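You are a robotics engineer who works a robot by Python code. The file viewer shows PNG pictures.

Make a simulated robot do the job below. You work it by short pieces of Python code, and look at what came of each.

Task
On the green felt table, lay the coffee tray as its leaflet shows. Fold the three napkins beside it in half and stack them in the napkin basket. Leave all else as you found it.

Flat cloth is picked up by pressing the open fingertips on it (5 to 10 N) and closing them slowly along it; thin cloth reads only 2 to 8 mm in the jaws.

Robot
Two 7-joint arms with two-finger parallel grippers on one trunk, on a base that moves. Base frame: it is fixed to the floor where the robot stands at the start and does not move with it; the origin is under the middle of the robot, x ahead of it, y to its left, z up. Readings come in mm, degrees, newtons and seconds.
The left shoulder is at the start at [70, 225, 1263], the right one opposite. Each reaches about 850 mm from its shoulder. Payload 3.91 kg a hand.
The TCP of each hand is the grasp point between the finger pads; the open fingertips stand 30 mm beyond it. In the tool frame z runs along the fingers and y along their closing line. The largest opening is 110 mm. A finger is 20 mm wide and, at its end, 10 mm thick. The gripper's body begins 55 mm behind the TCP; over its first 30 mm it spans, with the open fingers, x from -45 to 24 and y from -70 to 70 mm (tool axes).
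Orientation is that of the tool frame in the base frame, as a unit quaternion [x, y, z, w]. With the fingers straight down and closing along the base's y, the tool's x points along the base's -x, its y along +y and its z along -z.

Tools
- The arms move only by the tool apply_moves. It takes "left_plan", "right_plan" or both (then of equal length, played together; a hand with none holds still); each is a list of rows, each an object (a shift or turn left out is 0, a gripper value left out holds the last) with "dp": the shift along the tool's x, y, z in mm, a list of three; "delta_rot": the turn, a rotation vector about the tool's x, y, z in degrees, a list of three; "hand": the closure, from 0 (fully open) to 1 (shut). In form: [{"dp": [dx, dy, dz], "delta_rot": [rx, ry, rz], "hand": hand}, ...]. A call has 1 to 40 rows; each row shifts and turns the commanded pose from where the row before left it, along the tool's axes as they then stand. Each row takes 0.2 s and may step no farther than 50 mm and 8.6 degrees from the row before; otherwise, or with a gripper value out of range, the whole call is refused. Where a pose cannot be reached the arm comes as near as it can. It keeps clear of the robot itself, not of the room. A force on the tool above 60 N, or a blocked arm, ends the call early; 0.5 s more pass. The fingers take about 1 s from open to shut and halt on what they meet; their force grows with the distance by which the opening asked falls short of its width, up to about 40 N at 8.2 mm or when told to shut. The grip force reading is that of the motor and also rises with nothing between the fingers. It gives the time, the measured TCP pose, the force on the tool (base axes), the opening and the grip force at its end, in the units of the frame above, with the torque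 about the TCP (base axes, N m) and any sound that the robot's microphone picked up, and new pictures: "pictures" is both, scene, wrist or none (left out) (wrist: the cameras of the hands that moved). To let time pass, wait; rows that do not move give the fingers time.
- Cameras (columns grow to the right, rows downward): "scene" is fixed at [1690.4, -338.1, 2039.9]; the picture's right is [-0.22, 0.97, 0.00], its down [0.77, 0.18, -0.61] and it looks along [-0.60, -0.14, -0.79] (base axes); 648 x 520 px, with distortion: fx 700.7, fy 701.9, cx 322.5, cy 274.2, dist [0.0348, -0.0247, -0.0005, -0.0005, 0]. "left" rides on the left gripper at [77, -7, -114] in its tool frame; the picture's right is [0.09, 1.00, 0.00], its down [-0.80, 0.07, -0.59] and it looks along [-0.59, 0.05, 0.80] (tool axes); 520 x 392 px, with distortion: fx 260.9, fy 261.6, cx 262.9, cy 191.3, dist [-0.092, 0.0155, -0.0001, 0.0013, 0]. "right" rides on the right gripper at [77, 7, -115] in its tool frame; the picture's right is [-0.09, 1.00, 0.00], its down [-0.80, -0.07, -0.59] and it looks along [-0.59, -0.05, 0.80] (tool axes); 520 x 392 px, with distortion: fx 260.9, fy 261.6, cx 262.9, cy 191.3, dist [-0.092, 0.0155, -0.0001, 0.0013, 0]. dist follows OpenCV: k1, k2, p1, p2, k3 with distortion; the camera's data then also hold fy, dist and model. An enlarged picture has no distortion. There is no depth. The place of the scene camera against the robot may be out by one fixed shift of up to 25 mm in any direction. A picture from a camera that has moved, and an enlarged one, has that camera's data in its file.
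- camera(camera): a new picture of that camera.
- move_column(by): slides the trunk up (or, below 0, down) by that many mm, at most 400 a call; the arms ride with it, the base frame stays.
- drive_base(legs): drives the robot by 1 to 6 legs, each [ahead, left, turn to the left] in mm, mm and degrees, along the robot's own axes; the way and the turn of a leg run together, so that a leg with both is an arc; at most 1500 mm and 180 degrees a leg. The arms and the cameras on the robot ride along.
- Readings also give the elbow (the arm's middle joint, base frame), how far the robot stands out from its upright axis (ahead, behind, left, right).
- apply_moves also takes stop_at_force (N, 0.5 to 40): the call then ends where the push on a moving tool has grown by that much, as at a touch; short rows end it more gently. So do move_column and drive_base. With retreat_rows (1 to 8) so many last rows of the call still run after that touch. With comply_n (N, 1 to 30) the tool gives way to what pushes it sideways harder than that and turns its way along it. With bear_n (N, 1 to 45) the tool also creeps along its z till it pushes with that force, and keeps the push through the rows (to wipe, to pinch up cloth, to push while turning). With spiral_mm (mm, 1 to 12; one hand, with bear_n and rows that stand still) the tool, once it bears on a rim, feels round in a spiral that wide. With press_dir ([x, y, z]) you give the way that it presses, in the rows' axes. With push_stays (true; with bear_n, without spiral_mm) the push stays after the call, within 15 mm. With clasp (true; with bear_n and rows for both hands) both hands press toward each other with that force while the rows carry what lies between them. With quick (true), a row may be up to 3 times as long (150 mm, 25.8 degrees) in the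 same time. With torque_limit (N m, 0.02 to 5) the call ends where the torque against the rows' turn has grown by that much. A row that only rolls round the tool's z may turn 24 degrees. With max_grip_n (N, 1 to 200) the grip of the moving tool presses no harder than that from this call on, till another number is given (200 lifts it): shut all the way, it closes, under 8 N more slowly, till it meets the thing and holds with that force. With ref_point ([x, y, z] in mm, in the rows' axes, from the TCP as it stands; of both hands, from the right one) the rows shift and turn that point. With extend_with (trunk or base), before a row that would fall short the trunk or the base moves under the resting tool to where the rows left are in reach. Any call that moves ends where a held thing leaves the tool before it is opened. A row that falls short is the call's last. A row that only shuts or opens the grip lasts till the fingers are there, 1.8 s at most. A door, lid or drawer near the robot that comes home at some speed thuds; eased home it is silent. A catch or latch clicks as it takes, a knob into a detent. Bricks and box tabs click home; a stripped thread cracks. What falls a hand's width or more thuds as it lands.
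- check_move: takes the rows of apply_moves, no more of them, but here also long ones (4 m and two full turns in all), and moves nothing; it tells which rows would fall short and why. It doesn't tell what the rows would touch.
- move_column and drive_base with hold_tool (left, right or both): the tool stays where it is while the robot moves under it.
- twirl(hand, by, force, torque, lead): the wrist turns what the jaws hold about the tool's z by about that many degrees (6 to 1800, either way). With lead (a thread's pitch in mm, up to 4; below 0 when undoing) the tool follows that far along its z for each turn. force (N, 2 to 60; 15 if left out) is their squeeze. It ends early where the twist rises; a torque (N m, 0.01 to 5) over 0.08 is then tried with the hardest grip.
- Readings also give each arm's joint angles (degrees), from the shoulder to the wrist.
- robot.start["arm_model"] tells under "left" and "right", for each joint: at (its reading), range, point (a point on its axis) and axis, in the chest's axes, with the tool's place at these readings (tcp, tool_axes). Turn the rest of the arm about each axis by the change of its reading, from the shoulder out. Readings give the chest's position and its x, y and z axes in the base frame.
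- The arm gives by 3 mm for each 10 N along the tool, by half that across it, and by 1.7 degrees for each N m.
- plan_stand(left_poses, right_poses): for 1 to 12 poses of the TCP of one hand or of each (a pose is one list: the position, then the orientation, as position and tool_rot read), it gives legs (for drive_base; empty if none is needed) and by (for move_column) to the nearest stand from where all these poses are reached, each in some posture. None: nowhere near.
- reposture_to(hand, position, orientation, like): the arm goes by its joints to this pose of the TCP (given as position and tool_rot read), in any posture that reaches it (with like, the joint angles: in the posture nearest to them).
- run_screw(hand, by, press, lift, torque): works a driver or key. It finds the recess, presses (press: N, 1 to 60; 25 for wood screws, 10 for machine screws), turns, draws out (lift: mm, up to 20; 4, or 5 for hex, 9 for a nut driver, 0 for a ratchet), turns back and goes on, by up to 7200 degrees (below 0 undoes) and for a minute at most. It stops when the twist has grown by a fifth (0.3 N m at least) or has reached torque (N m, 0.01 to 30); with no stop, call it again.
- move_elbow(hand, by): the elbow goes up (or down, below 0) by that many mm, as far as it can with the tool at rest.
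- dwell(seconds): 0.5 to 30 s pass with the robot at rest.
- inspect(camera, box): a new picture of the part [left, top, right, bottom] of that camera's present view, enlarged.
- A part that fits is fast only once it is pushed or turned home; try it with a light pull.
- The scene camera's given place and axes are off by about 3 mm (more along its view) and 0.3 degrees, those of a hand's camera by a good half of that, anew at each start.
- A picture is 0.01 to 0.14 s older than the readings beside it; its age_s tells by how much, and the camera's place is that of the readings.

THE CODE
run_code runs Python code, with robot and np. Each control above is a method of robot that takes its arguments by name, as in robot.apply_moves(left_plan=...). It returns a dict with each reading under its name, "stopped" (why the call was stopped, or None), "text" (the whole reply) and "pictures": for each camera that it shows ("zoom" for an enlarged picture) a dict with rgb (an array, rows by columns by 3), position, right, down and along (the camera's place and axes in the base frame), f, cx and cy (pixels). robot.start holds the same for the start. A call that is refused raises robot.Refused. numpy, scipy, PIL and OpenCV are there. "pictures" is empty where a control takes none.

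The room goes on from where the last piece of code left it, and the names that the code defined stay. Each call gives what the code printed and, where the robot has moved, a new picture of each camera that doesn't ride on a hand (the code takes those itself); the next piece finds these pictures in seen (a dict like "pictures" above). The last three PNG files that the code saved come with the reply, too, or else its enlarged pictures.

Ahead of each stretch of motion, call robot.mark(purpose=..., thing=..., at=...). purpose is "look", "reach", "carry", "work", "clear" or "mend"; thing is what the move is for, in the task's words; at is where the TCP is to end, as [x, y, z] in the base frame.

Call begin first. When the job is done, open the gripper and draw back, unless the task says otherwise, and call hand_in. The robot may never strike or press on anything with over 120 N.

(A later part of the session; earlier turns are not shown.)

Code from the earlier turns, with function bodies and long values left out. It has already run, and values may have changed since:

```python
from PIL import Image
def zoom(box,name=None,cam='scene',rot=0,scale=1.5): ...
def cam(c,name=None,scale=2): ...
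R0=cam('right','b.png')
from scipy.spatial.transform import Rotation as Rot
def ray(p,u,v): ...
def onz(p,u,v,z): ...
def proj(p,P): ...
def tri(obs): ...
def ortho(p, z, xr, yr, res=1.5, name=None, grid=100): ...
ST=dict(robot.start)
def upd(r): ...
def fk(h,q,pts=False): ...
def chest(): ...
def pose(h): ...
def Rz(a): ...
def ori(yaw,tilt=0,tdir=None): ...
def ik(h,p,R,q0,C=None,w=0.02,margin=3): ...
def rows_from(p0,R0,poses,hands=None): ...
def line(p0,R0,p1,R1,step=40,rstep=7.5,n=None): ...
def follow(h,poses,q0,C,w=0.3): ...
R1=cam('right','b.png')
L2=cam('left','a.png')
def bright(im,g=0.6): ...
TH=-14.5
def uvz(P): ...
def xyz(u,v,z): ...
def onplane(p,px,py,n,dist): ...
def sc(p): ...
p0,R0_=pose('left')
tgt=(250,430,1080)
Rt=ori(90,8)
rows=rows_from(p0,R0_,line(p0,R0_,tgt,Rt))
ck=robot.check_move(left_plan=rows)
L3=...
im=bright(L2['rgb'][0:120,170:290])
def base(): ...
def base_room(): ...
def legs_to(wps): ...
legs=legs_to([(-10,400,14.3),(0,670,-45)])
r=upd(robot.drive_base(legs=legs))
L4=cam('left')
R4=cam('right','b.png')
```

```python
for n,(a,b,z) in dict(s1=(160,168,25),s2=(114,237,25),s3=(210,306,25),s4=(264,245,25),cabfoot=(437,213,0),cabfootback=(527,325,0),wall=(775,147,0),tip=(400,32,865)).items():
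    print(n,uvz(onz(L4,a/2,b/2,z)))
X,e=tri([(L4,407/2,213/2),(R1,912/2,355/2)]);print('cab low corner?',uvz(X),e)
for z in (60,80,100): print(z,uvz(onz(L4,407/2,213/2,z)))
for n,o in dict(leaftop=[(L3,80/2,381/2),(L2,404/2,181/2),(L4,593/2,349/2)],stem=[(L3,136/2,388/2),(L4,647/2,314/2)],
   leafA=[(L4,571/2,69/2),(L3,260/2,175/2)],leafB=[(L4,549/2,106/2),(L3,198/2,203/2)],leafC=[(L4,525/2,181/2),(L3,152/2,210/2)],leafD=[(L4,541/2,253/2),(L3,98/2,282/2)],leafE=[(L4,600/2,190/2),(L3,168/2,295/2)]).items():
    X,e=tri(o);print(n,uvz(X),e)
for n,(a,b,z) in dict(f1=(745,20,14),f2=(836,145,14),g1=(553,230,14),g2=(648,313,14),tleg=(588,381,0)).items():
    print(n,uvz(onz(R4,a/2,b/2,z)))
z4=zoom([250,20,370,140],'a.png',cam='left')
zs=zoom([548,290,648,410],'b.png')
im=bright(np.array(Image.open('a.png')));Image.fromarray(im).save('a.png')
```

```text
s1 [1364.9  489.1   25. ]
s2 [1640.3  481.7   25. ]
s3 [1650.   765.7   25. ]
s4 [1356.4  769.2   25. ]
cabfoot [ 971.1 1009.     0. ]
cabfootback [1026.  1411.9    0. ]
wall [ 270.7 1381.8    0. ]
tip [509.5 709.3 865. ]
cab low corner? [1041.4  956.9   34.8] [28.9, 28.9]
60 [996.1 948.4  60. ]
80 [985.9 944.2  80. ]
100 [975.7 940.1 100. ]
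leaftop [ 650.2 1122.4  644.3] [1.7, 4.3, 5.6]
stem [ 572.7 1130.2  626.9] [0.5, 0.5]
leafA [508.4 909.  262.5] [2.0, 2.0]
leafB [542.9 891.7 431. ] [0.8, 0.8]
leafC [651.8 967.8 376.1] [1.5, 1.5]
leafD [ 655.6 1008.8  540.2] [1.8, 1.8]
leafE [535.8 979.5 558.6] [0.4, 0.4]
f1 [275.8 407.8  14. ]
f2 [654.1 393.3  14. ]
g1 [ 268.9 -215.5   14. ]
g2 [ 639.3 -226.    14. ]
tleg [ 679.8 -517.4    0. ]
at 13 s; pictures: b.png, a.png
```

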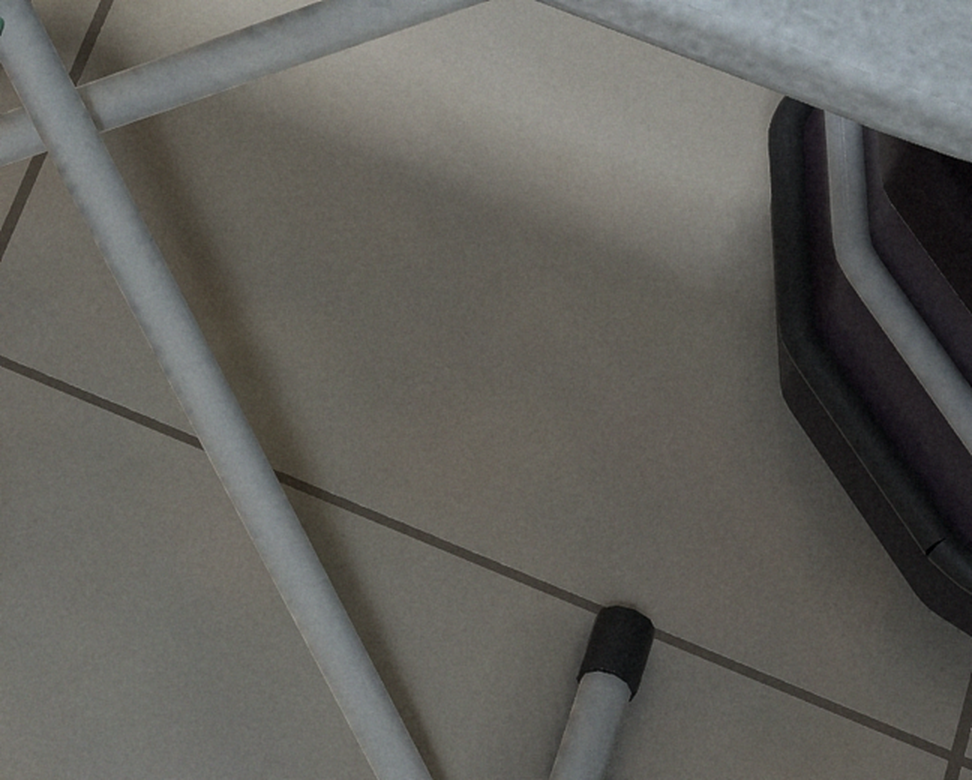

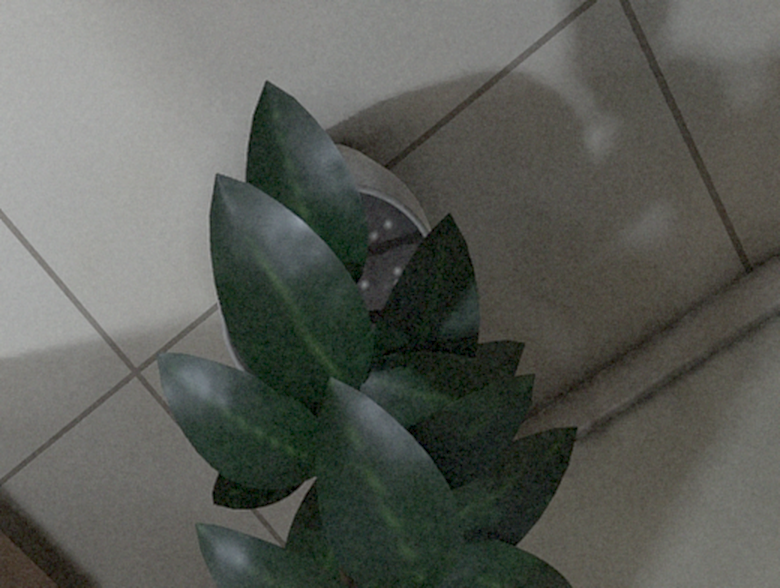

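```python
zs_=sc(zs); b,h=base()
for z in (20,40,60):
    print(z,[ (Rz(-h)@(onz(zs_,a/1.5,c/1.5,z)-b))[:2] for a,c in [(781,392),(925,603),(972,636)]], [uvz(onz(zs_,a/1.5,c/1.5,z))[:2] for a,c in [(781,392),(925,603)]])
for z in (70,90,110):
    print(z,[ (Rz(-h)@(onz(zs_,a/1.5,c/1.5,z)-b))[:2] for a,c in [(770,128),(780,335),(927,553)]])
zf=zoom([560,370,630,500],'a.png'); zf_=sc(zf)
print('cap right edge',uvz(onz(zs_,655/1.5,632/1.5,14)),uvz(onz(zs_,632/1.5,697/1.5,14)))
zr=zoom([350,0,440,85],'b.png',cam='right')
```

```text
20 [array([228.7, -78.9]), array([228.2,  50.5]), array([216.4,  73.6])] [array([105.3, 446.6]), array([197.3, 537.7])]
40 [array([242.3, -70.2]), array([241.7,  58. ]), array([230.1,  80.9])] [array([121.1, 443. ]), array([212.1, 533.3])]
60 [array([255.8, -61.5]), array([255.3,  65.5]), array([243.8,  88.1])] [array([136.8, 439.5]), array([227. , 528.8])]
70 [array([ 178. , -201.1]), array([244.2, -87. ]), array([245.2,  45.2])]
90 [array([ 192.4, -191. ]), array([258. , -77.9]), array([258.9,  52.9])]
110 [array([ 206.8, -180.8]), array([271.7, -68.9]), array([272.6,  60.6])]
cap right edge [271.9 422.3  14. ] [313.7 420.6  14. ]
at 13 s; pictures: a.png, b.png
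```

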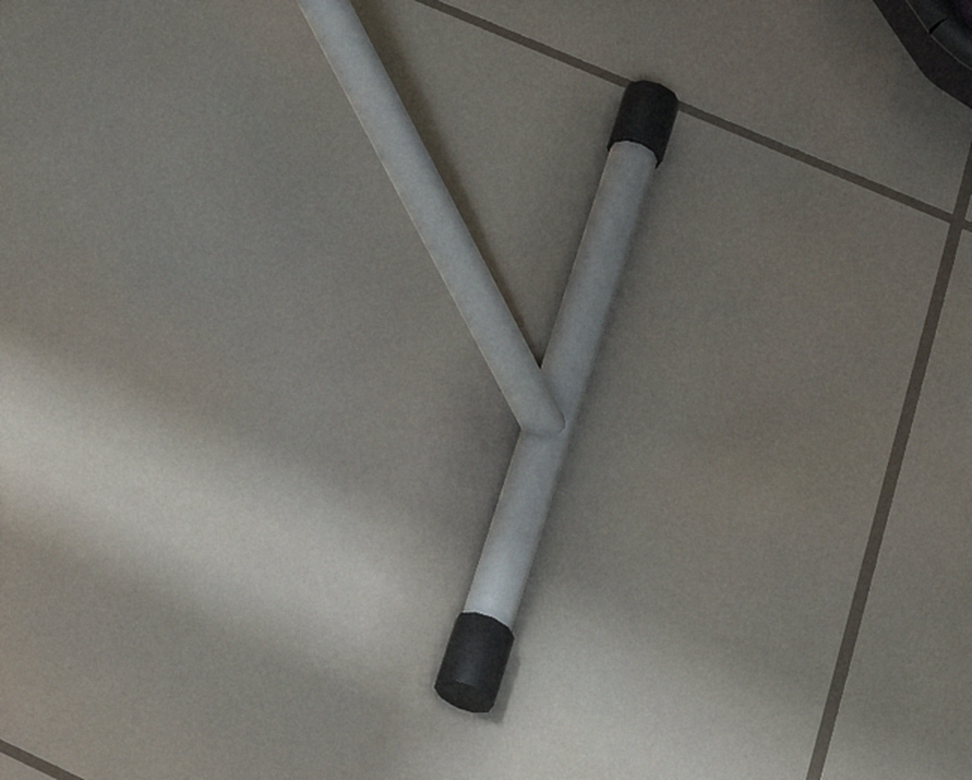

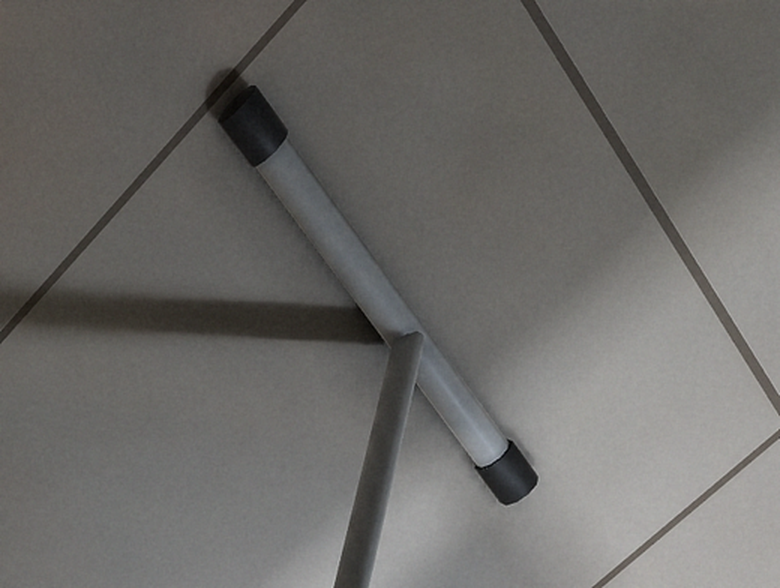

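```python
Z={}
def zc(name,cx,cy,w=110):
    h=w*520/648; l=min(max(cx-w/2,0),648-w); t=min(max(cy-h/2,0),520-h)
    Z[name]=zoom([l,t,l+w,t+h]); return Z[name]
for n,(a,b_) in dict(moka=(248,285),sugar=(262,330),coaster=(200,368),saucers=(315,358),ysaucer=(258,415),trayA=(405,378),trayB=(385,420),trayC=(350,465),basketA=(280,232),basketB=(355,268),orA=(405,290),orB=(470,320),orC=(440,360),pinkA=(190,440),pinkB=(110,480),white=(290,480),trayD=(380,490)).items(): zc(n,a,b_)
S5=cam('scene')
for n,f in (('moka','a.png'),('sugar','b.png'),('coaster','c.png')):
    Image.fromarray(Z[n]['rgb']).resize((1296,1040),Image.LANCZOS).save(f)
```

```text
at 13 s; pictures: a.png, b.png, c.png
```

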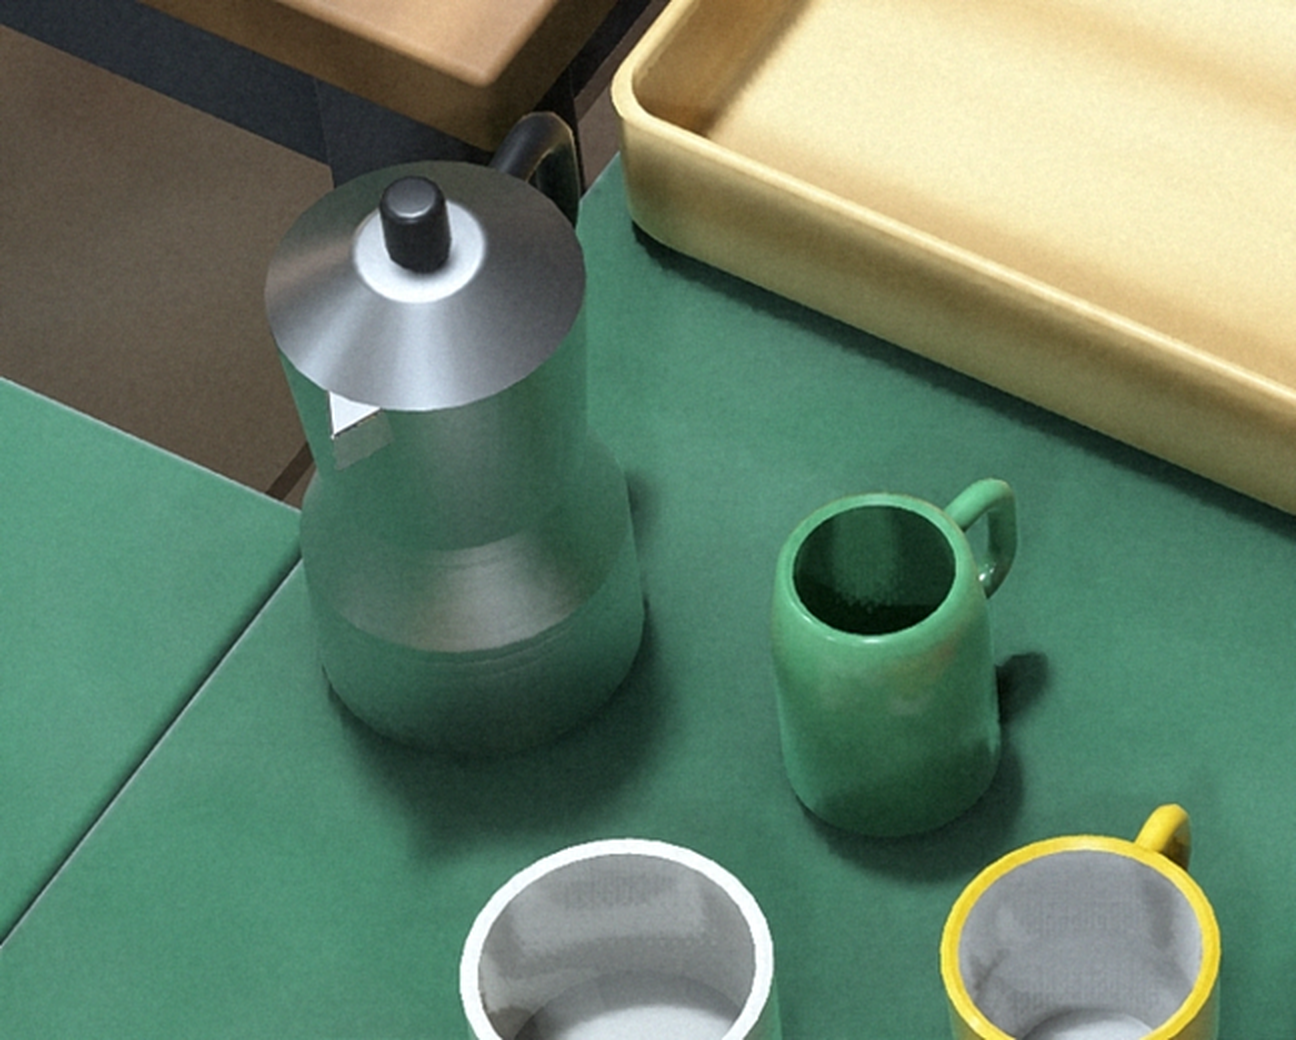

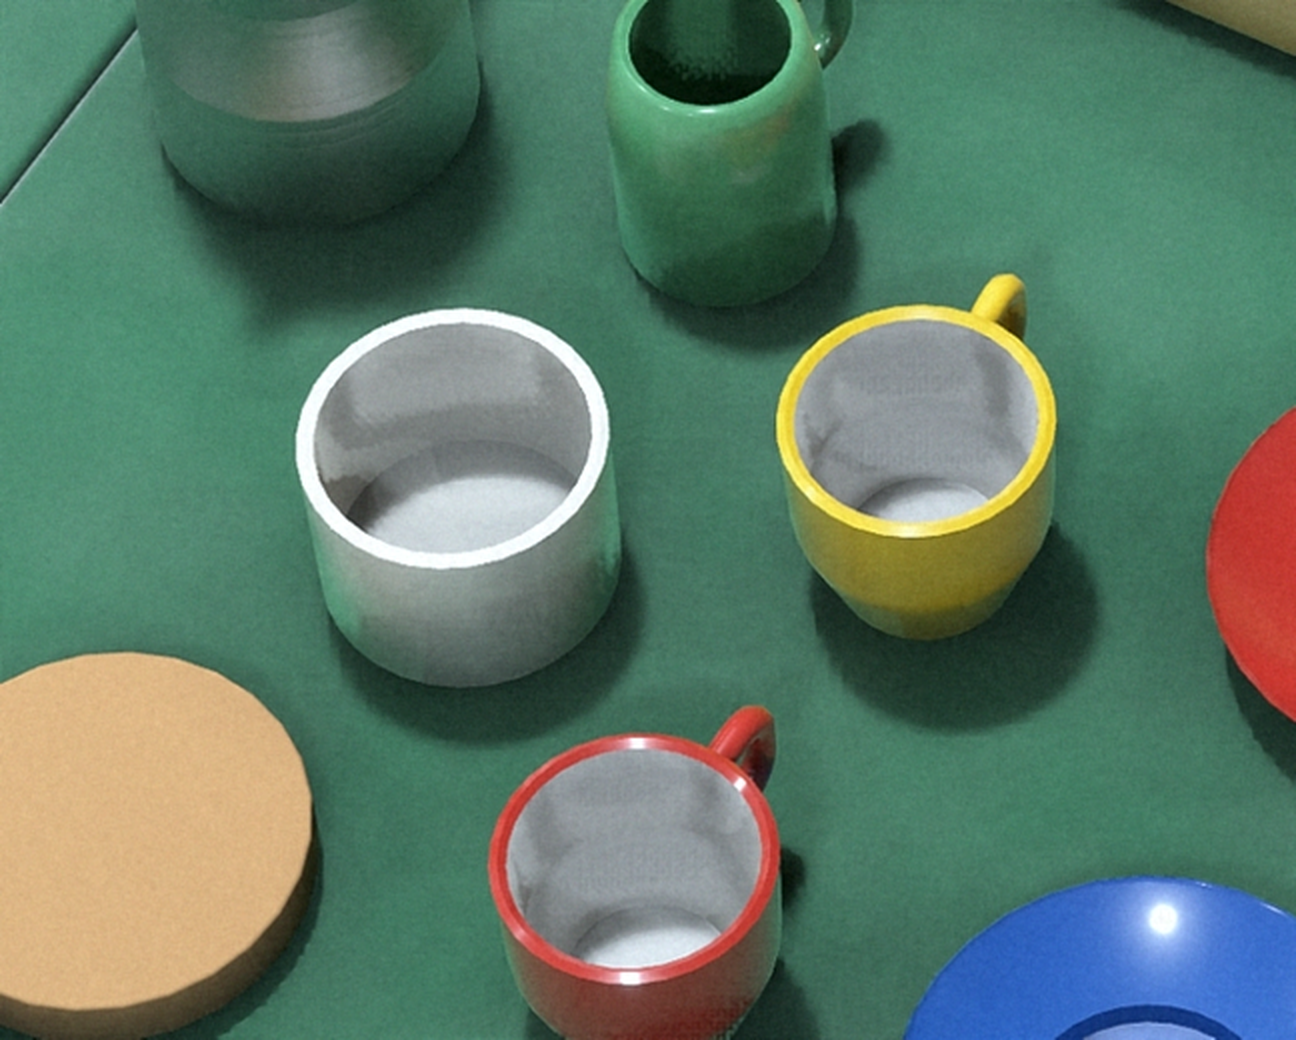

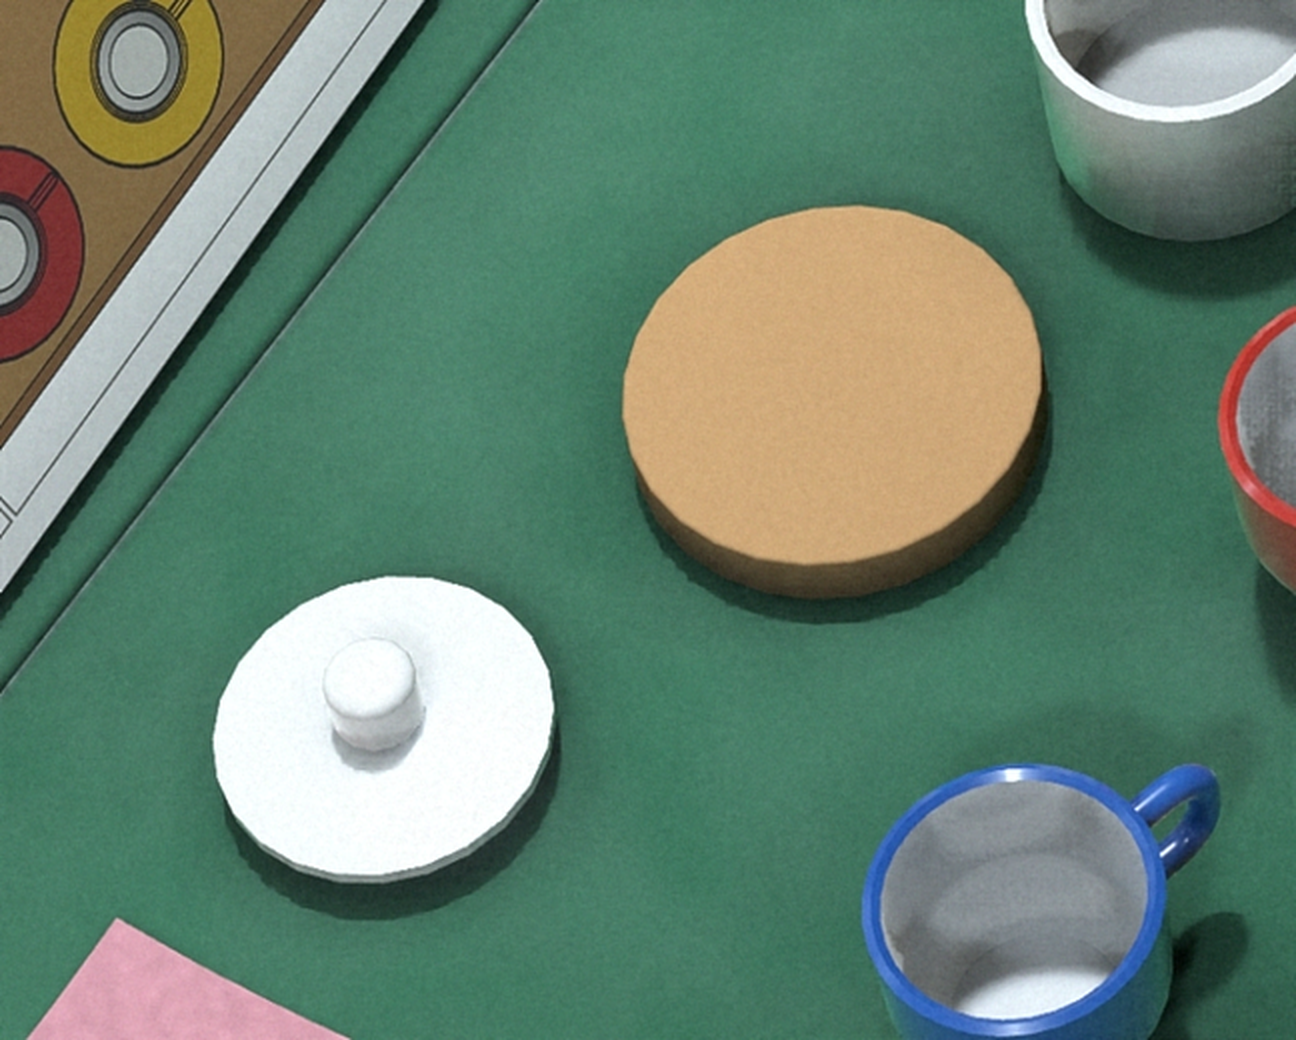

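```python
legs=legs_to([(130,698,-90.5)]); print(legs)
robot.mark(purpose='reach',thing='green felt table',at=[float(x) for x in xyz(560,448,1079)])
r=upd(robot.drive_base(legs=legs)); print(r['text']); print(base_room())
L5=cam('left'); Image.fromarray(bright(L5['rgb'])).resize((1040,784),Image.LANCZOS).save('a.png')
R5=cam('right','b.png'); zs=zoom([548,330,648,450],'c.png')
```

```text
[[18.07807471224707, 135.09684754313906, -45.0]]
clock: 15.4
left_position: [647.4, 286.0, 1079.7]
left_tool_rot: [0.13, 0.989, -0.008, 0.068]
left_wrist_force: [-1.6, -1.4, 2.2]
left_torque: [0.15, -0.19, 0.05]
left_opening: 110.2
left_grip_force: 0.0
left_joint angles: [-33.5, 22.1, 18.8, 131.1, 61.5, -113.6, 26.4]
left_elbow: [648.0, 613.0, 1193.0]
right_position: [-254.3, 366.6, 1213.1]
right_tool_rot: [0.794, 0.607, 0.002, 0.001]
right_wrist_force: [-0.1, -0.9, 0.3]
right_torque: [0.13, -0.18, 0.05]
right_opening: 110.2
right_grip_force: 0.0
right_joint angles: [-15.5, 118.4, 1.9, 105.1, -67.6, 22.5, 114.0]
right_elbow: [-206.0, 643.0, 1566.0]
trunk travel left (down, up): [-928.0, 12.0]
robot x, y, heading: [299.4, 638.3, -105.1]
stands out: [460.0, 260.0, 470.0, 560.0]
chest position: [296.5, 636.3, 1433.2]
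chest axes: [[-0.2611, -0.9653, -0.0022], [0.9653, -0.2611, 0.0008], [-0.0014, -0.0019, 1.0]]
(array([130. , 692.9]), -90.6)
at 15 s; pictures: scene, a.png, b.png, c.png
```

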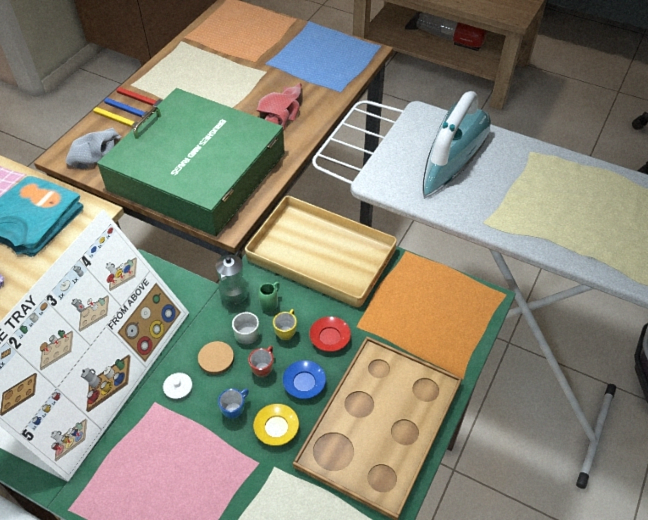

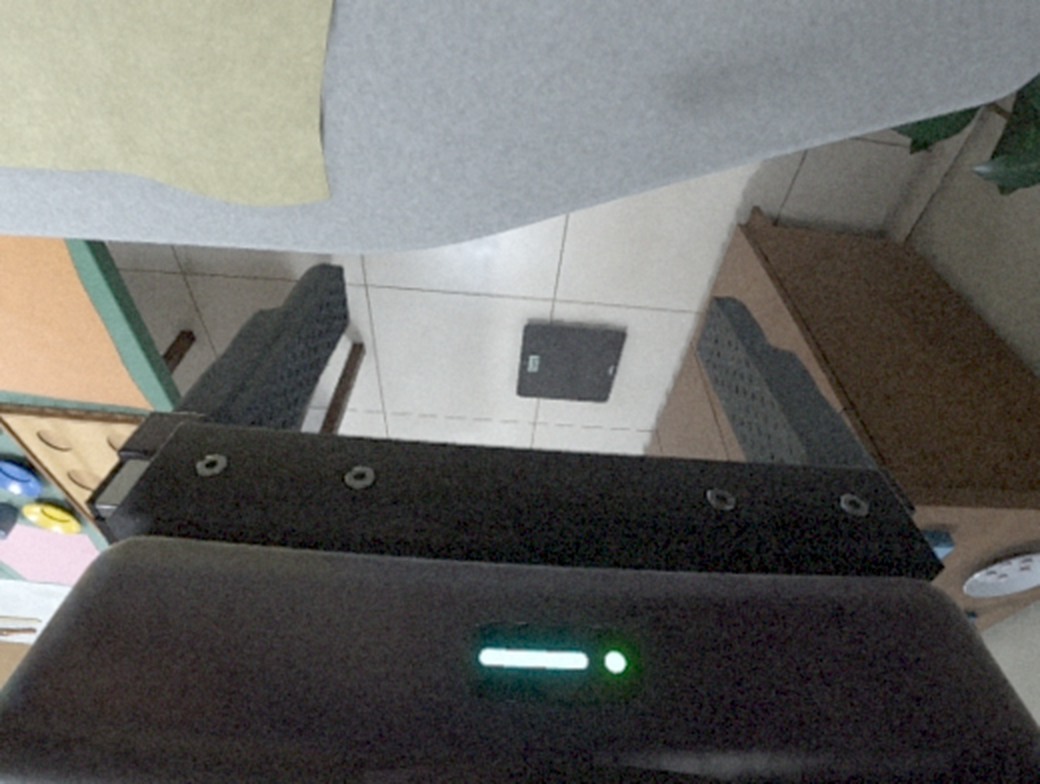

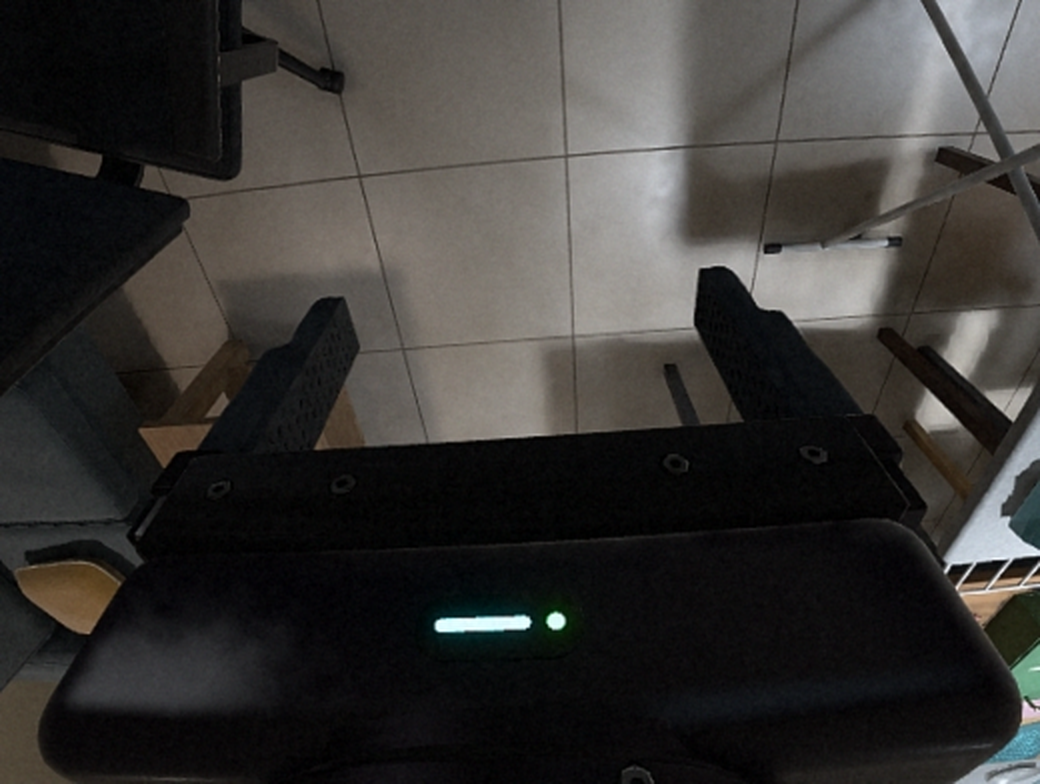

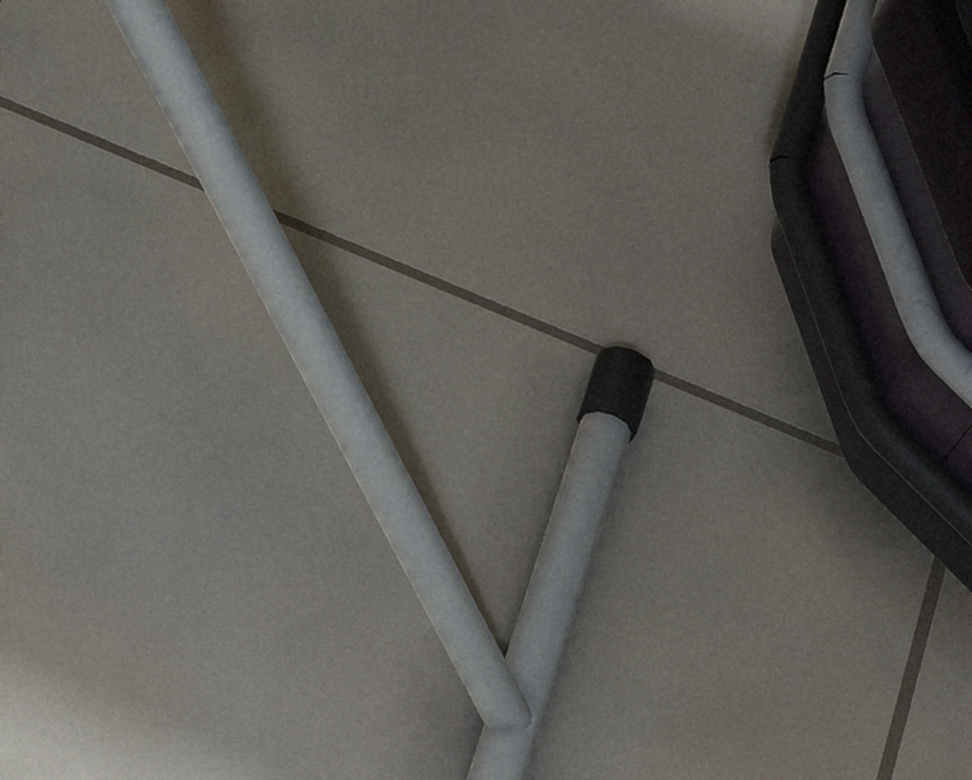

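```python
print('table leg',uvz(onz(L5,358/2,344/2,0)),uvz(onz(L5,187/2,333/2,0)),uvz(onz(R5,940/2,155/2,0)))
legs=legs_to([(690,686,-90.6)]); print(legs)
robot.mark(purpose='reach',thing='green felt table',at=[float(x) for x in xyz(1120,436,1079)])
r=upd(robot.drive_base(legs=legs)); print(r['text']); print(base_room())
L6=cam('left'); Image.fromarray(bright(L6['rgb'])).resize((1040,784),Image.LANCZOS).save('a.png')
R6=cam('right','b.png')
```

```text
table leg [1498.3   -2.     0. ] [1495.5 -530.9    0. ] [689.6   0.6   0. ]
[[1.0683129528674666, 559.9960451398211, 0.0]]
clock: 19.0
left_position: [1181.4, 136.4, 1080.3]
left_tool_rot: [0.134, 0.989, -0.008, 0.068]
left_wrist_force: [-0.9, -0.1, 1.5]
left_torque: [-0.09, 0.09, -0.04]
left_opening: 110.2
left_grip_force: 0.1
left_joint angles: [-33.6, 22.1, 18.8, 131.1, 61.5, -113.6, 26.4]
left_elbow: [1185.0, 463.0, 1193.0]
right_position: [280.0, 223.0, 1212.5]
right_tool_rot: [0.796, 0.605, 0.002, 0.002]
right_wrist_force: [-0.4, -0.5, -0.3]
right_torque: [0.17, -0.08, 0.04]
right_opening: 110.2
right_grip_force: 0.1
right_joint angles: [-15.5, 118.4, 1.9, 105.1, -67.7, 22.5, 114.0]
right_elbow: [331.0, 499.0, 1566.0]
trunk travel left (down, up): [-928.0, 12.0]
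robot x, y, heading: [837.0, 491.7, -105.5]
stands out: [460.0, 260.0, 460.0, 570.0]
chest position: [832.3, 489.0, 1433.2]
chest axes: [[-0.2674, -0.9636, -0.002], [0.9636, -0.2674, 0.0022], [-0.0027, -0.0014, 1.0]]
(array([687.2, 685.6]), -91.0)
at 19 s; pictures: scene, a.png, b.png
```

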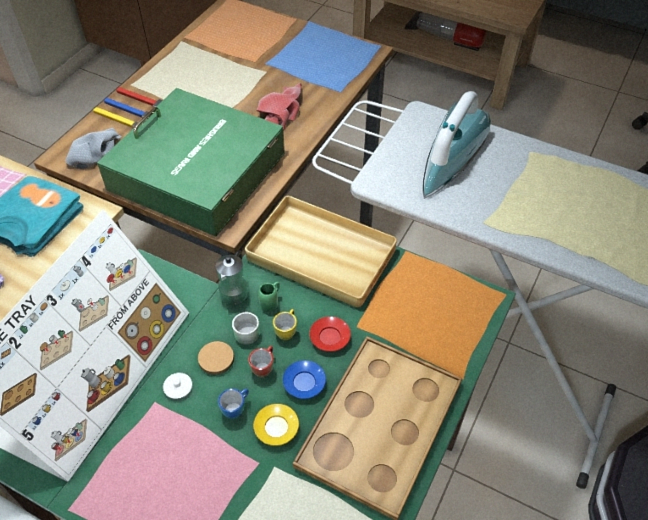

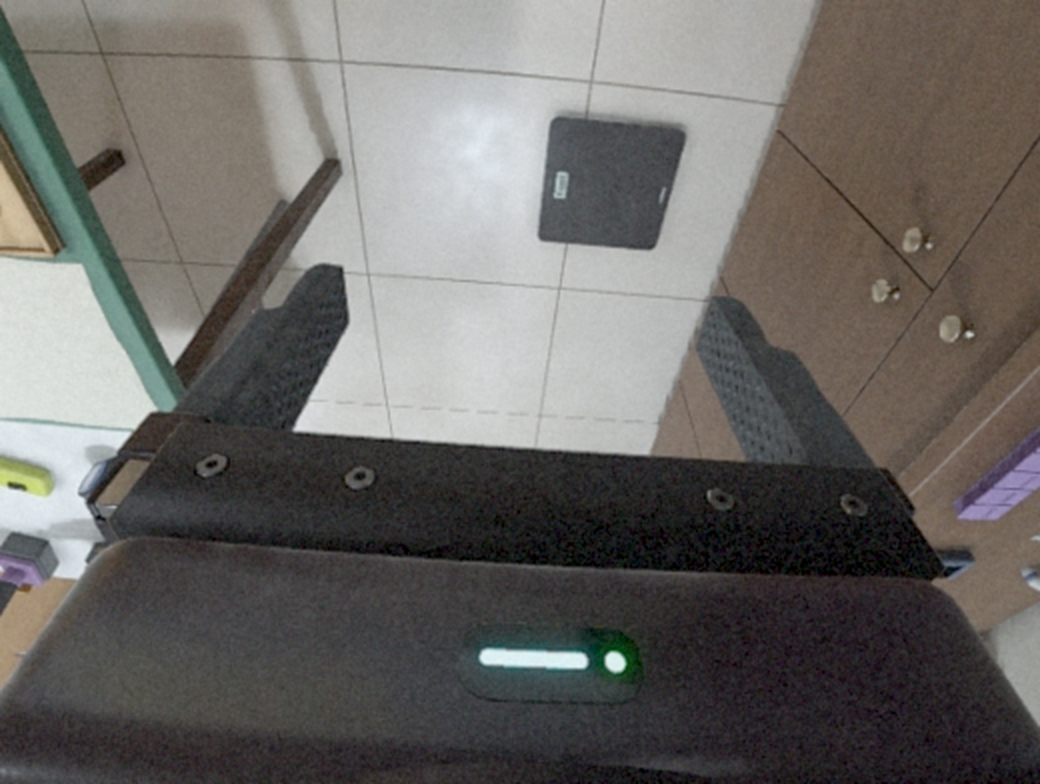

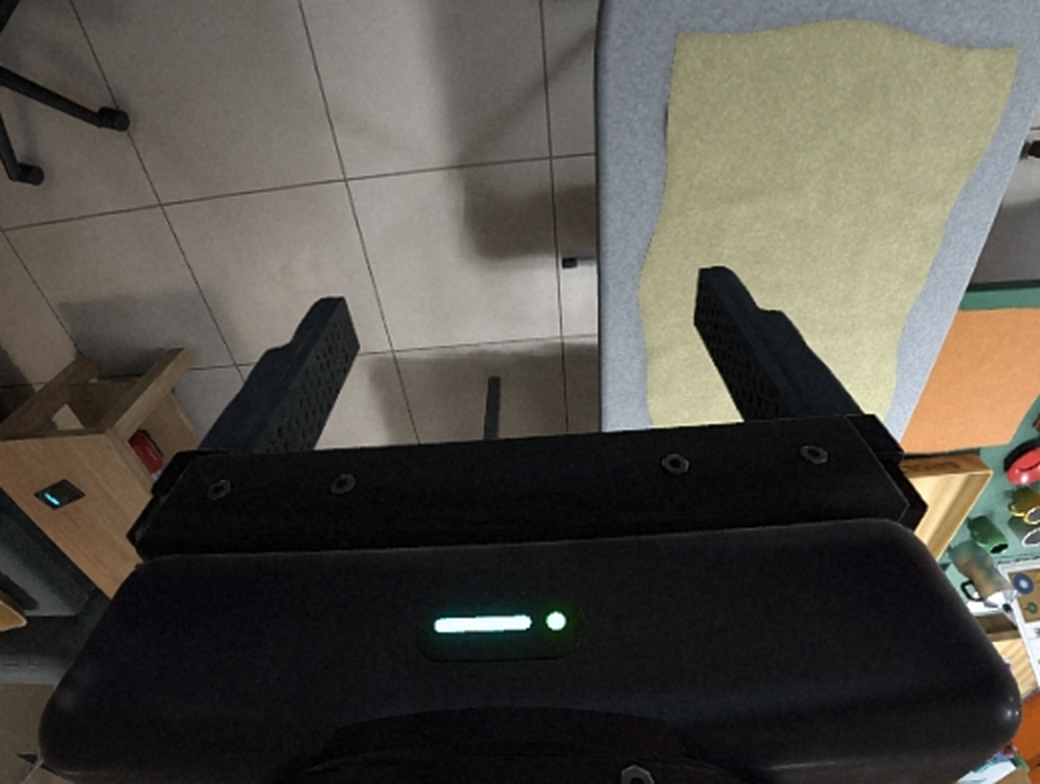

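```python
print(tri([(L6,57/2,254/2),(sc(S5),795/2,1030/2)]))
print(tri([(R1,596/2,297/2),(sc(S5),812/2,503/2)]))
print(tri([(R1,596/2,297/2),(R6,903/2,452/2)]))
print('table corner',tri([(R1,312/2,232/2),(R0,250/2,299/2)]))
ZT=770
pts=dict(moka=(233,296),jug=(270,305),sugar=(247,335),ycup=(286,334),rcup=(262,370),bcup=(233,411),coaster=(216,359),lid=(178,388),rs=(330,337),bs=(304,382),ys=(276,427),
 pJug=(379,369),pSugar=(359,404),pCoaster=(333,452),pBlue=(426,390),pYellow=(405,432),pRed=(382,478),
 or1=(406,252),or2=(505,293),or3=(464,374),or4=(358,327),pk1=(156,403),pk2=(259,464),pk3=(69,510),wh1=(274,467))
for n,(a,b_) in pts.items(): print(n,uvz(onz(sc(S5),a,b_,ZT))[:2])
for n,(a,b_) in dict(b1=(287,196),b2=(397,239),b3=(362,302),b4=(245,249)).items(): print(n,uvz(onz(sc(S5),a,b_,ZT+35))[:2])
for n,(a,b_) in dict(l1=(104,212),).items(): print(n,[uvz(onz(sc(S5),a,b_,z)) for z in (950,1000,1050)], uvz(onz(sc(S5),189,314,ZT)),uvz(onz(sc(S5),68,481,ZT)))
print(uvz(onz(L6,83/2,264/2,ZT)),uvz(onz(L6,150/2,428/2,ZT)))
```

```text
(array([1225.7, -306.8,  799.2]), [4.6, 4.6])
(array([ 609.5, -392.4,  792.1]), [5.5, 5.5])
(array([ 635.8, -394.6,  782.1]), [18.4, 18.4])
table corner (array([ 517.7, -718.7,  746.6]), [0.4, 0.4])
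moka [ 968.4 -523.1]
jug [ 951.5 -436.5]
sugar [1043.3 -440.8]
ycup [1002.2 -367. ]
rcup [1103.2 -367.9]
bcup [1211.  -371.8]
coaster [1124.9 -467.8]
lid [1218.7 -499.5]
rs [ 965.  -278.7]
bs [1087.7 -276.5]
ys [1201.5 -277.9]
pJug [ 988.3 -151.6]
pSugar [1080.6 -153.8]
pCoaster [1196.  -154.2]
pBlue [988.6 -45.6]
pYellow [1093.7  -47.2]
pRed [1199.4  -48.9]
or1 [ 669.7 -227. ]
or2 [677.5  19.4]
or3 [917.4  10.3]
or4 [ 913.8 -236.1]
pk1 [1267.2 -519.4]
pk2 [1282.5 -268.8]
pk3 [1516.5 -532.4]
wh1 [1274.6 -240.4]
b1 [ 668.3 -549.5]
b2 [ 671.3 -252.8]
b3 [ 872.5 -247.8]
b4 [ 861.4 -553. ]
l1 [array([1009.8, -797.8,  950. ]), array([1041.3, -757.7, 1000. ]), array([1072.7, -717.6, 1050. ])] [1055.1 -583.4  770. ] [1474.8 -569.9  770. ]
[1294.9    5.7  770. ] [1541.7  -32.6  770. ]
at 19 s; pictures: none, as the robot has not moved
```

```python
def rori(yaw,tilt=0,tdir=None): return ori(yaw+TH,tilt,None if tdir is None else tdir+TH)
def Cat(u,v,z,hr=-90): return (xyz(u,v,z)+Rz(hr+TH)@np.array([4.,0,0]),Rz(hr+TH))
def swivel_solutions(h,p,R,C):
    out=[]
    for q0 in ([10,10,0,90,0,-90,0],[0,45,-20,100,0,-70,50],[-10,80,0,100,-40,-30,90],[-15,118,2,105,-67,22,114],[40,30,-30,60,0,-90,30]):
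        q0=np.array(q0,float)
        q,e=ik(h,p,R,q0,C,w=0.03,margin=4)
        if e<1.5:
            t,_,P=fk(h,q,True); out.append((q,uvz(C[0]+C[1]@P[3])))
    return out
tests=[('right','jugpick',(951,-436,830),rori(-10)),('right','jugplace',(988,-152,840),rori(-10)),('right','moka',(968,-523,880),rori(-10)),('right','bluecup',(988,-46,840),rori(-10)),('right','redplace',(1199,-49,840),rori(-45)),
 ('left','lid',(1218,-500,815),rori(-90)),('left','redplace',(1199,-49,840),rori(-170)),('left','basketfar',(770,-520,830),rori(-180)),('right','basketnear',(770,-290,830),rori(0)),
 ('left','pinkfar',(1395,-510,800),rori(-180)),('right','pinknear',(1395,-290,800),rori(0)),('left','orfar',(795,-215,800),rori(-180)),('right','ornear',(795,0,800),rori(0))]
for (bu,bv,cz) in [(1090,150,1230),(1090,100,1280),(1090,200,1180)]:
    C=Cat(bu,bv,cz); print('---',bu,bv,cz)
    for h,n,p,R in tests:
        s=swivel_solutions(h,xyz(*p),R,C)
        print(h,n,len(s),[ (list(np.round(q).astype(int).tolist()),int(e[2])) for q,e in s[:1]+s[2:3]])
```

```text
--- 1090 150 1230
right jugpick 4 [([31, -6, 0, 68, -31, -100, -47], 984), ([72, 17, -83, 50, -80, -13, 41], 1145)]
right jugplace 4 [([-22, 1, -19, 128, -19, -108, -44], 945), ([72, 36, -100, 123, -80, -23, 96], 1152)]
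right moka 4 [([54, -6, -3, 38, -24, -93, -50], 1073), ([65, -3, -7, 21, -51, -83, -24], 1120)]
right bluecup 5 [([-41, 10, -21, 140, -34, -100, -24], 993), ([73, 30, -111, 137, -80, -32, 117], 1146)]
right redplace 4 [([-3, 1, -66, 111, -6, -109, 27], 930), ([-11, -5, -56, 110, -33, -111, 42], 936)]
left lid 4 [([45, -7, -7, 43, 3, -88, 7], 1035), ([53, -2, -9, 31, -42, -82, 49], 1065)]
left redplace 5 [([-41, 10, -20, 140, -33, -101, -25], 992), ([73, 31, -111, 137, -80, -31, 116], 1146)]
left basketfar 0 []
right basketnear 5 [([7, -8, 28, 103, -34, -109, -85], 937), ([55, 61, -70, 96, -80, -17, 30], 1144)]
left pinkfar 3 [([52, 10, 2, 29, -27, -81, -72], 1062), ([58, 12, -5, 19, -41, -74, -58], 1091)]
right pinknear 0 []
left orfar 0 []
right ornear 2 [([-51, -19, 9, 140, 51, -84, -161], 1036)]
--- 1090 100 1280
right jugpick 4 [([20, -4, -2, 75, -32, -96, -44], 1006), ([59, 22, -71, 61, -80, -27, 41], 1139)]
right jugplace 5 [([-30, 10, -21, 127, -24, -96, -34], 1014), ([56, 37, -97, 122, -80, -37, 93], 1141)]
right moka 4 [([40, -5, -3, 54, -29, -94, -46], 1064), ([60, 3, -26, 27, -76, -65, 7], 1147)]
right bluecup 5 [([-37, 35, -36, 136, -21, -87, -10], 1068), ([-40, 22, -24, 134, -58, -89, 11], 1052)]
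right redplace 5 [([-3, 6, -75, 108, -3, -101, 34], 980), ([-12, -1, -60, 105, -48, -104, 61], 985)]
left lid 4 [([32, -6, -9, 55, 3, -88, 8], 1039), ([42, 1, -13, 42, -54, -79, 63], 1072)]
left redplace 5 [([-38, 34, -35, 136, -22, -87, -11], 1067), ([-40, 21, -23, 134, -58, -89, 9], 1051)]
left basketfar 0 []
right basketnear 4 [([-3, -10, 31, 106, -40, -101, -81], 983), ([24, 59, -43, 99, -80, -29, 24], 1138)]
left pinkfar 4 [([39, 11, 4, 42, -37, -80, -63], 1062), ([54, 18, -26, 23, -63, -54, -29], 1124)]
right pinknear 0 []
left orfar 0 []
right ornear 5 [([-62, -11, 31, 132, -52, -62, -66], 1125), ([-46, 92, -36, 134, -11, -42, 9], 1267)]
--- 1090 200 1180
right jugpick 4 [([43, -6, 1, 56, -29, -101, -49], 977), ([83, 5, -97, 29, -80, 4, 34], 1142)]
right jugplace 1 [([85, 36, -101, 120, -80, -10, 94], 1155)]
right moka 0 []
right bluecup 1 [([85, 33, -106, 138, -80, -16, 114], 1154)]
right redplace 0 []
left lid 4 [([68, -8, -3, 12, 1, -80, 8], 1086), ([69, -7, -5, 10, -8, -79, 17], 1090)]
left redplace 1 [([86, 34, -106, 138, -80, -16, 113], 1154)]
left basketfar 0 []
right basketnear 3 [([78, 57, -90, 89, -80, -6, 32], 1145), ([-59, 143, 21, 97, -40, 19, 53], 1291)]
left pinkfar 0 []
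right pinknear 0 []
left orfar 0 []
right ornear 0 []
at 19 s; pictures: none, as the robot has not moved
```

```python
def map_pose(p,R,C):
    c,Rc=chest(); b,h=base(); Rc=Rz(h)
    return c+Rc@(C[1].T@(np.array(p)-C[0])), Rc@C[1].T@R
def P7(p,R): return [float(x) for x in p]+[float(x) for x in Rot.from_matrix(R).as_quat()]
def feas(h,p,R,C):
    pp,RR=map_pose(xyz(*p),R,C)
    r=robot.plan_stand(**{h+'_poses':[P7(pp,RR)]})
    return r.get('legs'),r.get('by')
tests=[('right','moka',(968,-523,880),rori(-10)),('right','bluecup',(988,-46,840),rori(-10)),('right','blue s',(988,-46,815),rori(-45)),('right','y cup',(1094,-47,840),rori(-10)),('right','y cup',(1094,-47,840),rori(-45)),('right','y cup hi',(1094,-47,920),rori(-10)),('right','reds',(1199,-49,815),rori(-45)),('right','pot',(1196,-154,905),rori(-10)),
 ('left','lid',(1218,-500,815),rori(-90)),('left','redcup',(1199,-49,840),rori(-170)),('left','ys',(1094,-47,815),rori(-135)),('left','ys',(1094,-47,900),rori(-135))]
import time
for (bu,bv,cz) in [(1090,150,1240),(1090,180,1220)]:
    C=Cat(bu,bv,cz); print('---',bu,bv,cz)
    for h,n,p,R in tests:
        t=time.time(); print(h,n,feas(h,p,R,C),round(time.time()-t,1))
```

```text
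--- 1090 150 1240
right moka ([[0.0, 75.0, 0.0], [0.0, 0.0, 30.0]], 0.0) 0.2
right bluecup ([], 0.0) 0.2
right blue s ([], 0.0) 0.2
right y cup ([], 0.0) 0.2
right y cup ([], 0.0) 0.2
right y cup hi ([], 0.0) 0.2
right reds ([], 0.0) 0.2
right pot ([[0.0, 75.0, 0.0]], 0.0) 0.2
left lid ([[0.0, 75.0, 0.0], [0.0, 0.0, -30.0]], -100.0) 0.2
left redcup ([], 0.0) 0.2
left ys ([], 0.0) 0.2
left ys ([], 0.0) 0.2
--- 1090 180 1220
right moka ([[0.0, 75.0, 0.0], [0.0, 0.0, 30.0]], -100.0) 0.1
right bluecup ([], 0.0) 0.2
right blue s ([], 0.0) 0.2
right y cup ([], 0.0) 0.2
right y cup ([], 0.0) 0.2
right y cup hi ([], 0.0) 0.2
right reds ([], 0.0) 0.1
right pot ([], 0.0) 0.2
left lid ([[0.0, 75.0, 0.0], [0.0, 0.0, -30.0]], -100.0) 0.2
left redcup ([], 0.0) 0.2
left ys ([], 0.0) 0.3
left ys ([], 0.0) 0.2
at 19 s; pictures: scene
```

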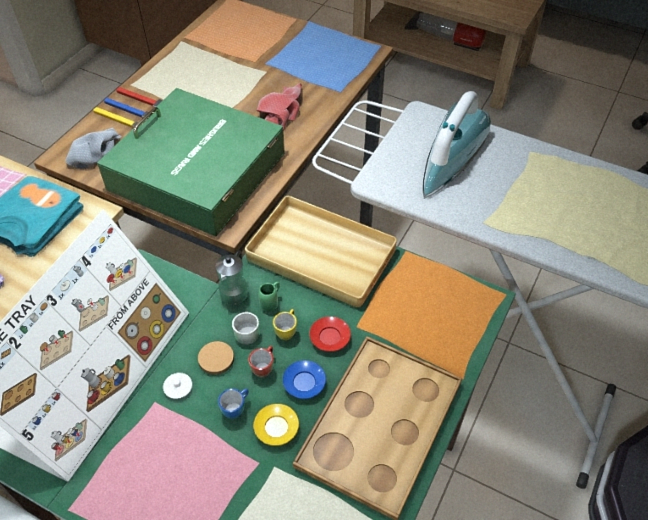

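```python
for (bu,bv,cz) in [(1100,120,1240),(1100,100,1240),(1100,120,1200),(1100,80,1260)]:
    C=Cat(bu,bv,cz); print('---',bu,bv,cz)
    for h,n,p,R in tests+[('left','lid t10',(1218,-500,815),rori(-90,10)),('right','moka t10',(968,-523,880),rori(-10,10,-80))]:
        f=feas(h,p,R,C)
        if f!=([],0.0): print(h,n,f)
```

```text
--- 1100 120 1240
right moka ([[0.0, 75.0, 0.0], [0.0, 0.0, 15.0]], -100.0)
right bluecup ([[0.0, 75.0, 0.0]], 0.0)
right y cup ([[0.0, 150.0, 0.0]], 0.0)
right y cup ([[0.0, 150.0, 0.0]], 0.0)
right y cup hi ([[0.0, 150.0, 0.0], [0.0, 0.0, -30.0]], 0.0)
right pot ([[0.0, 75.0, 0.0]], 0.0)
left lid ([[0.0, 75.0, 0.0], [0.0, 0.0, -15.0]], -200.0)
left redcup ([[-75.0, -300.0, 0.0]], 0.0)
left ys ([[-75.0, -300.0, 0.0]], 0.0)
left lid t10 ([], -300.0)
right moka t10 ([[0.0, 75.0, 0.0], [0.0, 0.0, 15.0]], 0.0)
--- 1100 100 1240
right moka ([[0.0, 75.0, 0.0], [0.0, 0.0, 15.0]], 0.0)
right bluecup ([[0.0, 75.0, 0.0], [0.0, 0.0, -15.0]], 0.0)
right y cup ([[0.0, 150.0, 0.0], [0.0, 0.0, -15.0]], 0.0)
right y cup ([[0.0, 150.0, 0.0], [0.0, 0.0, -15.0]], 0.0)
right y cup hi ([[0.0, 150.0, 0.0], [0.0, 0.0, -30.0]], 0.0)
right pot ([[0.0, 75.0, 0.0]], 0.0)
left lid ([], -200.0)
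left redcup ([[-75.0, -300.0, 0.0]], 0.0)
left ys ([[-75.0, -375.0, 0.0]], 0.0)
left lid t10 ([], -100.0)
right moka t10 ([], -100.0)
--- 1100 120 1200
right moka ([[0.0, 75.0, 0.0], [0.0, 0.0, 15.0]], 0.0)
right bluecup ([[0.0, 75.0, 0.0], [0.0, 0.0, -15.0]], 0.0)
right blue s ([[0.0, 75.0, 0.0], [0.0, 0.0, -15.0]], 0.0)
right y cup ([[0.0, 150.0, 0.0], [0.0, 0.0, -15.0]], 0.0)
right y cup ([[0.0, 150.0, 0.0], [0.0, 0.0, -15.0]], 0.0)
right y cup hi ([[0.0, 150.0, 0.0], [0.0, 0.0, -30.0]], 0.0)
right reds ([], -600.0)
right pot ([[0.0, 75.0, 0.0]], 0.0)
left lid ([[0.0, 75.0, 0.0], [0.0, 0.0, -15.0]], -100.0)
left redcup ([], -500.0)
left ys ([[-75.0, -300.0, 0.0]], 0.0)
left ys ([[0.0, 75.0, 0.0]], -500.0)
left lid t10 ([], -200.0)
right moka t10 ([[0.0, 75.0, 0.0], [0.0, 0.0, 15.0]], 0.0)
--- 1100 80 1260
right moka ([[0.0, 75.0, 0.0], [0.0, 0.0, 15.0]], 0.0)
right y cup ([[0.0, 75.0, 0.0]], 0.0)
right y cup hi ([[0.0, 150.0, 0.0], [0.0, 0.0, -30.0]], 0.0)
right pot ([[0.0, 75.0, 0.0]], 0.0)
left lid ([], -200.0)
left ys ([[-75.0, -375.0, 0.0]], 0.0)
left lid t10 ([], -300.0)
right moka t10 ([], -100.0)
at 19 s; pictures: scene
```

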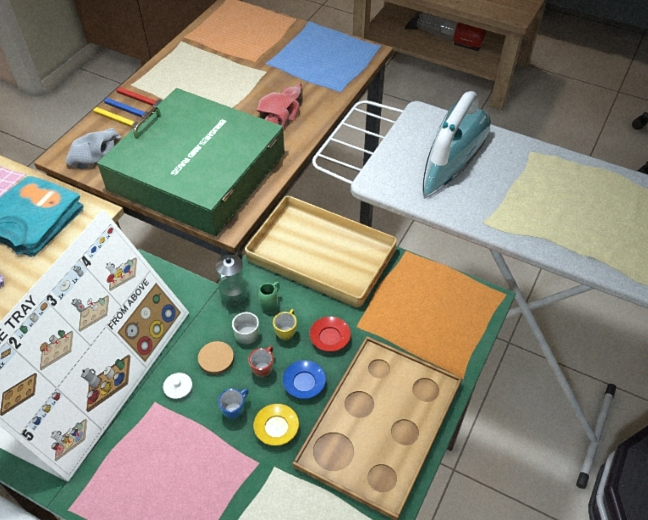

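```python
legs=legs_to([(880,655,-91),(1090,95,-90)]); print(legs)
robot.mark(purpose='reach',thing='green felt table',at=[float(x) for x in xyz(1520,-155,1079)])
r=upd(robot.drive_base(legs=legs)); print(r['text']); print(base_room())
L7=cam('left','a.png'); R7=cam('right','b.png')
```

```text
[[27.237256627935192, 193.27706570326498, 0.0], [558.1531887336439, 214.88159107367332, 1.0]]
clock: 24.6
left_position: [1413.9, -538.1, 1079.3]
left_tool_rot: [0.133, 0.989, -0.007, 0.069]
left_wrist_force: [0.2, -1.2, 1.2]
left_torque: [0.07, 0.08, 0.18]
left_opening: 110.2
left_grip_force: 0.1
left_joint angles: [-33.5, 22.2, 18.8, 131.1, 61.5, -113.6, 26.4]
left_elbow: [1415.0, -210.0, 1193.0]
right_position: [512.4, -454.3, 1213.2]
right_tool_rot: [0.795, 0.606, 0.001, 0.0]
right_wrist_force: [-0.7, -1.1, 0.8]
right_torque: [0.24, -0.08, -0.06]
right_opening: 110.2
right_grip_force: 0.0
right_joint angles: [-15.6, 118.5, 1.9, 105.0, -67.6, 22.5, 114.0]
right_elbow: [561.0, -177.0, 1566.0]
trunk travel left (down, up): [-928.0, 12.0]
robot x, y, heading: [1066.4, -180.8, -105.5]
stands out: [460.0, 260.0, 470.0, 560.0]
chest position: [1064.4, -186.6, 1433.2]
chest axes: [[-0.2646, -0.9644, -0.0028], [0.9644, -0.2646, 0.0004], [-0.0011, -0.0026, 1.0]]
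(array([1077.7,   92. ]), -91.0)
at 25 s; pictures: scene, a.png, b.png
```

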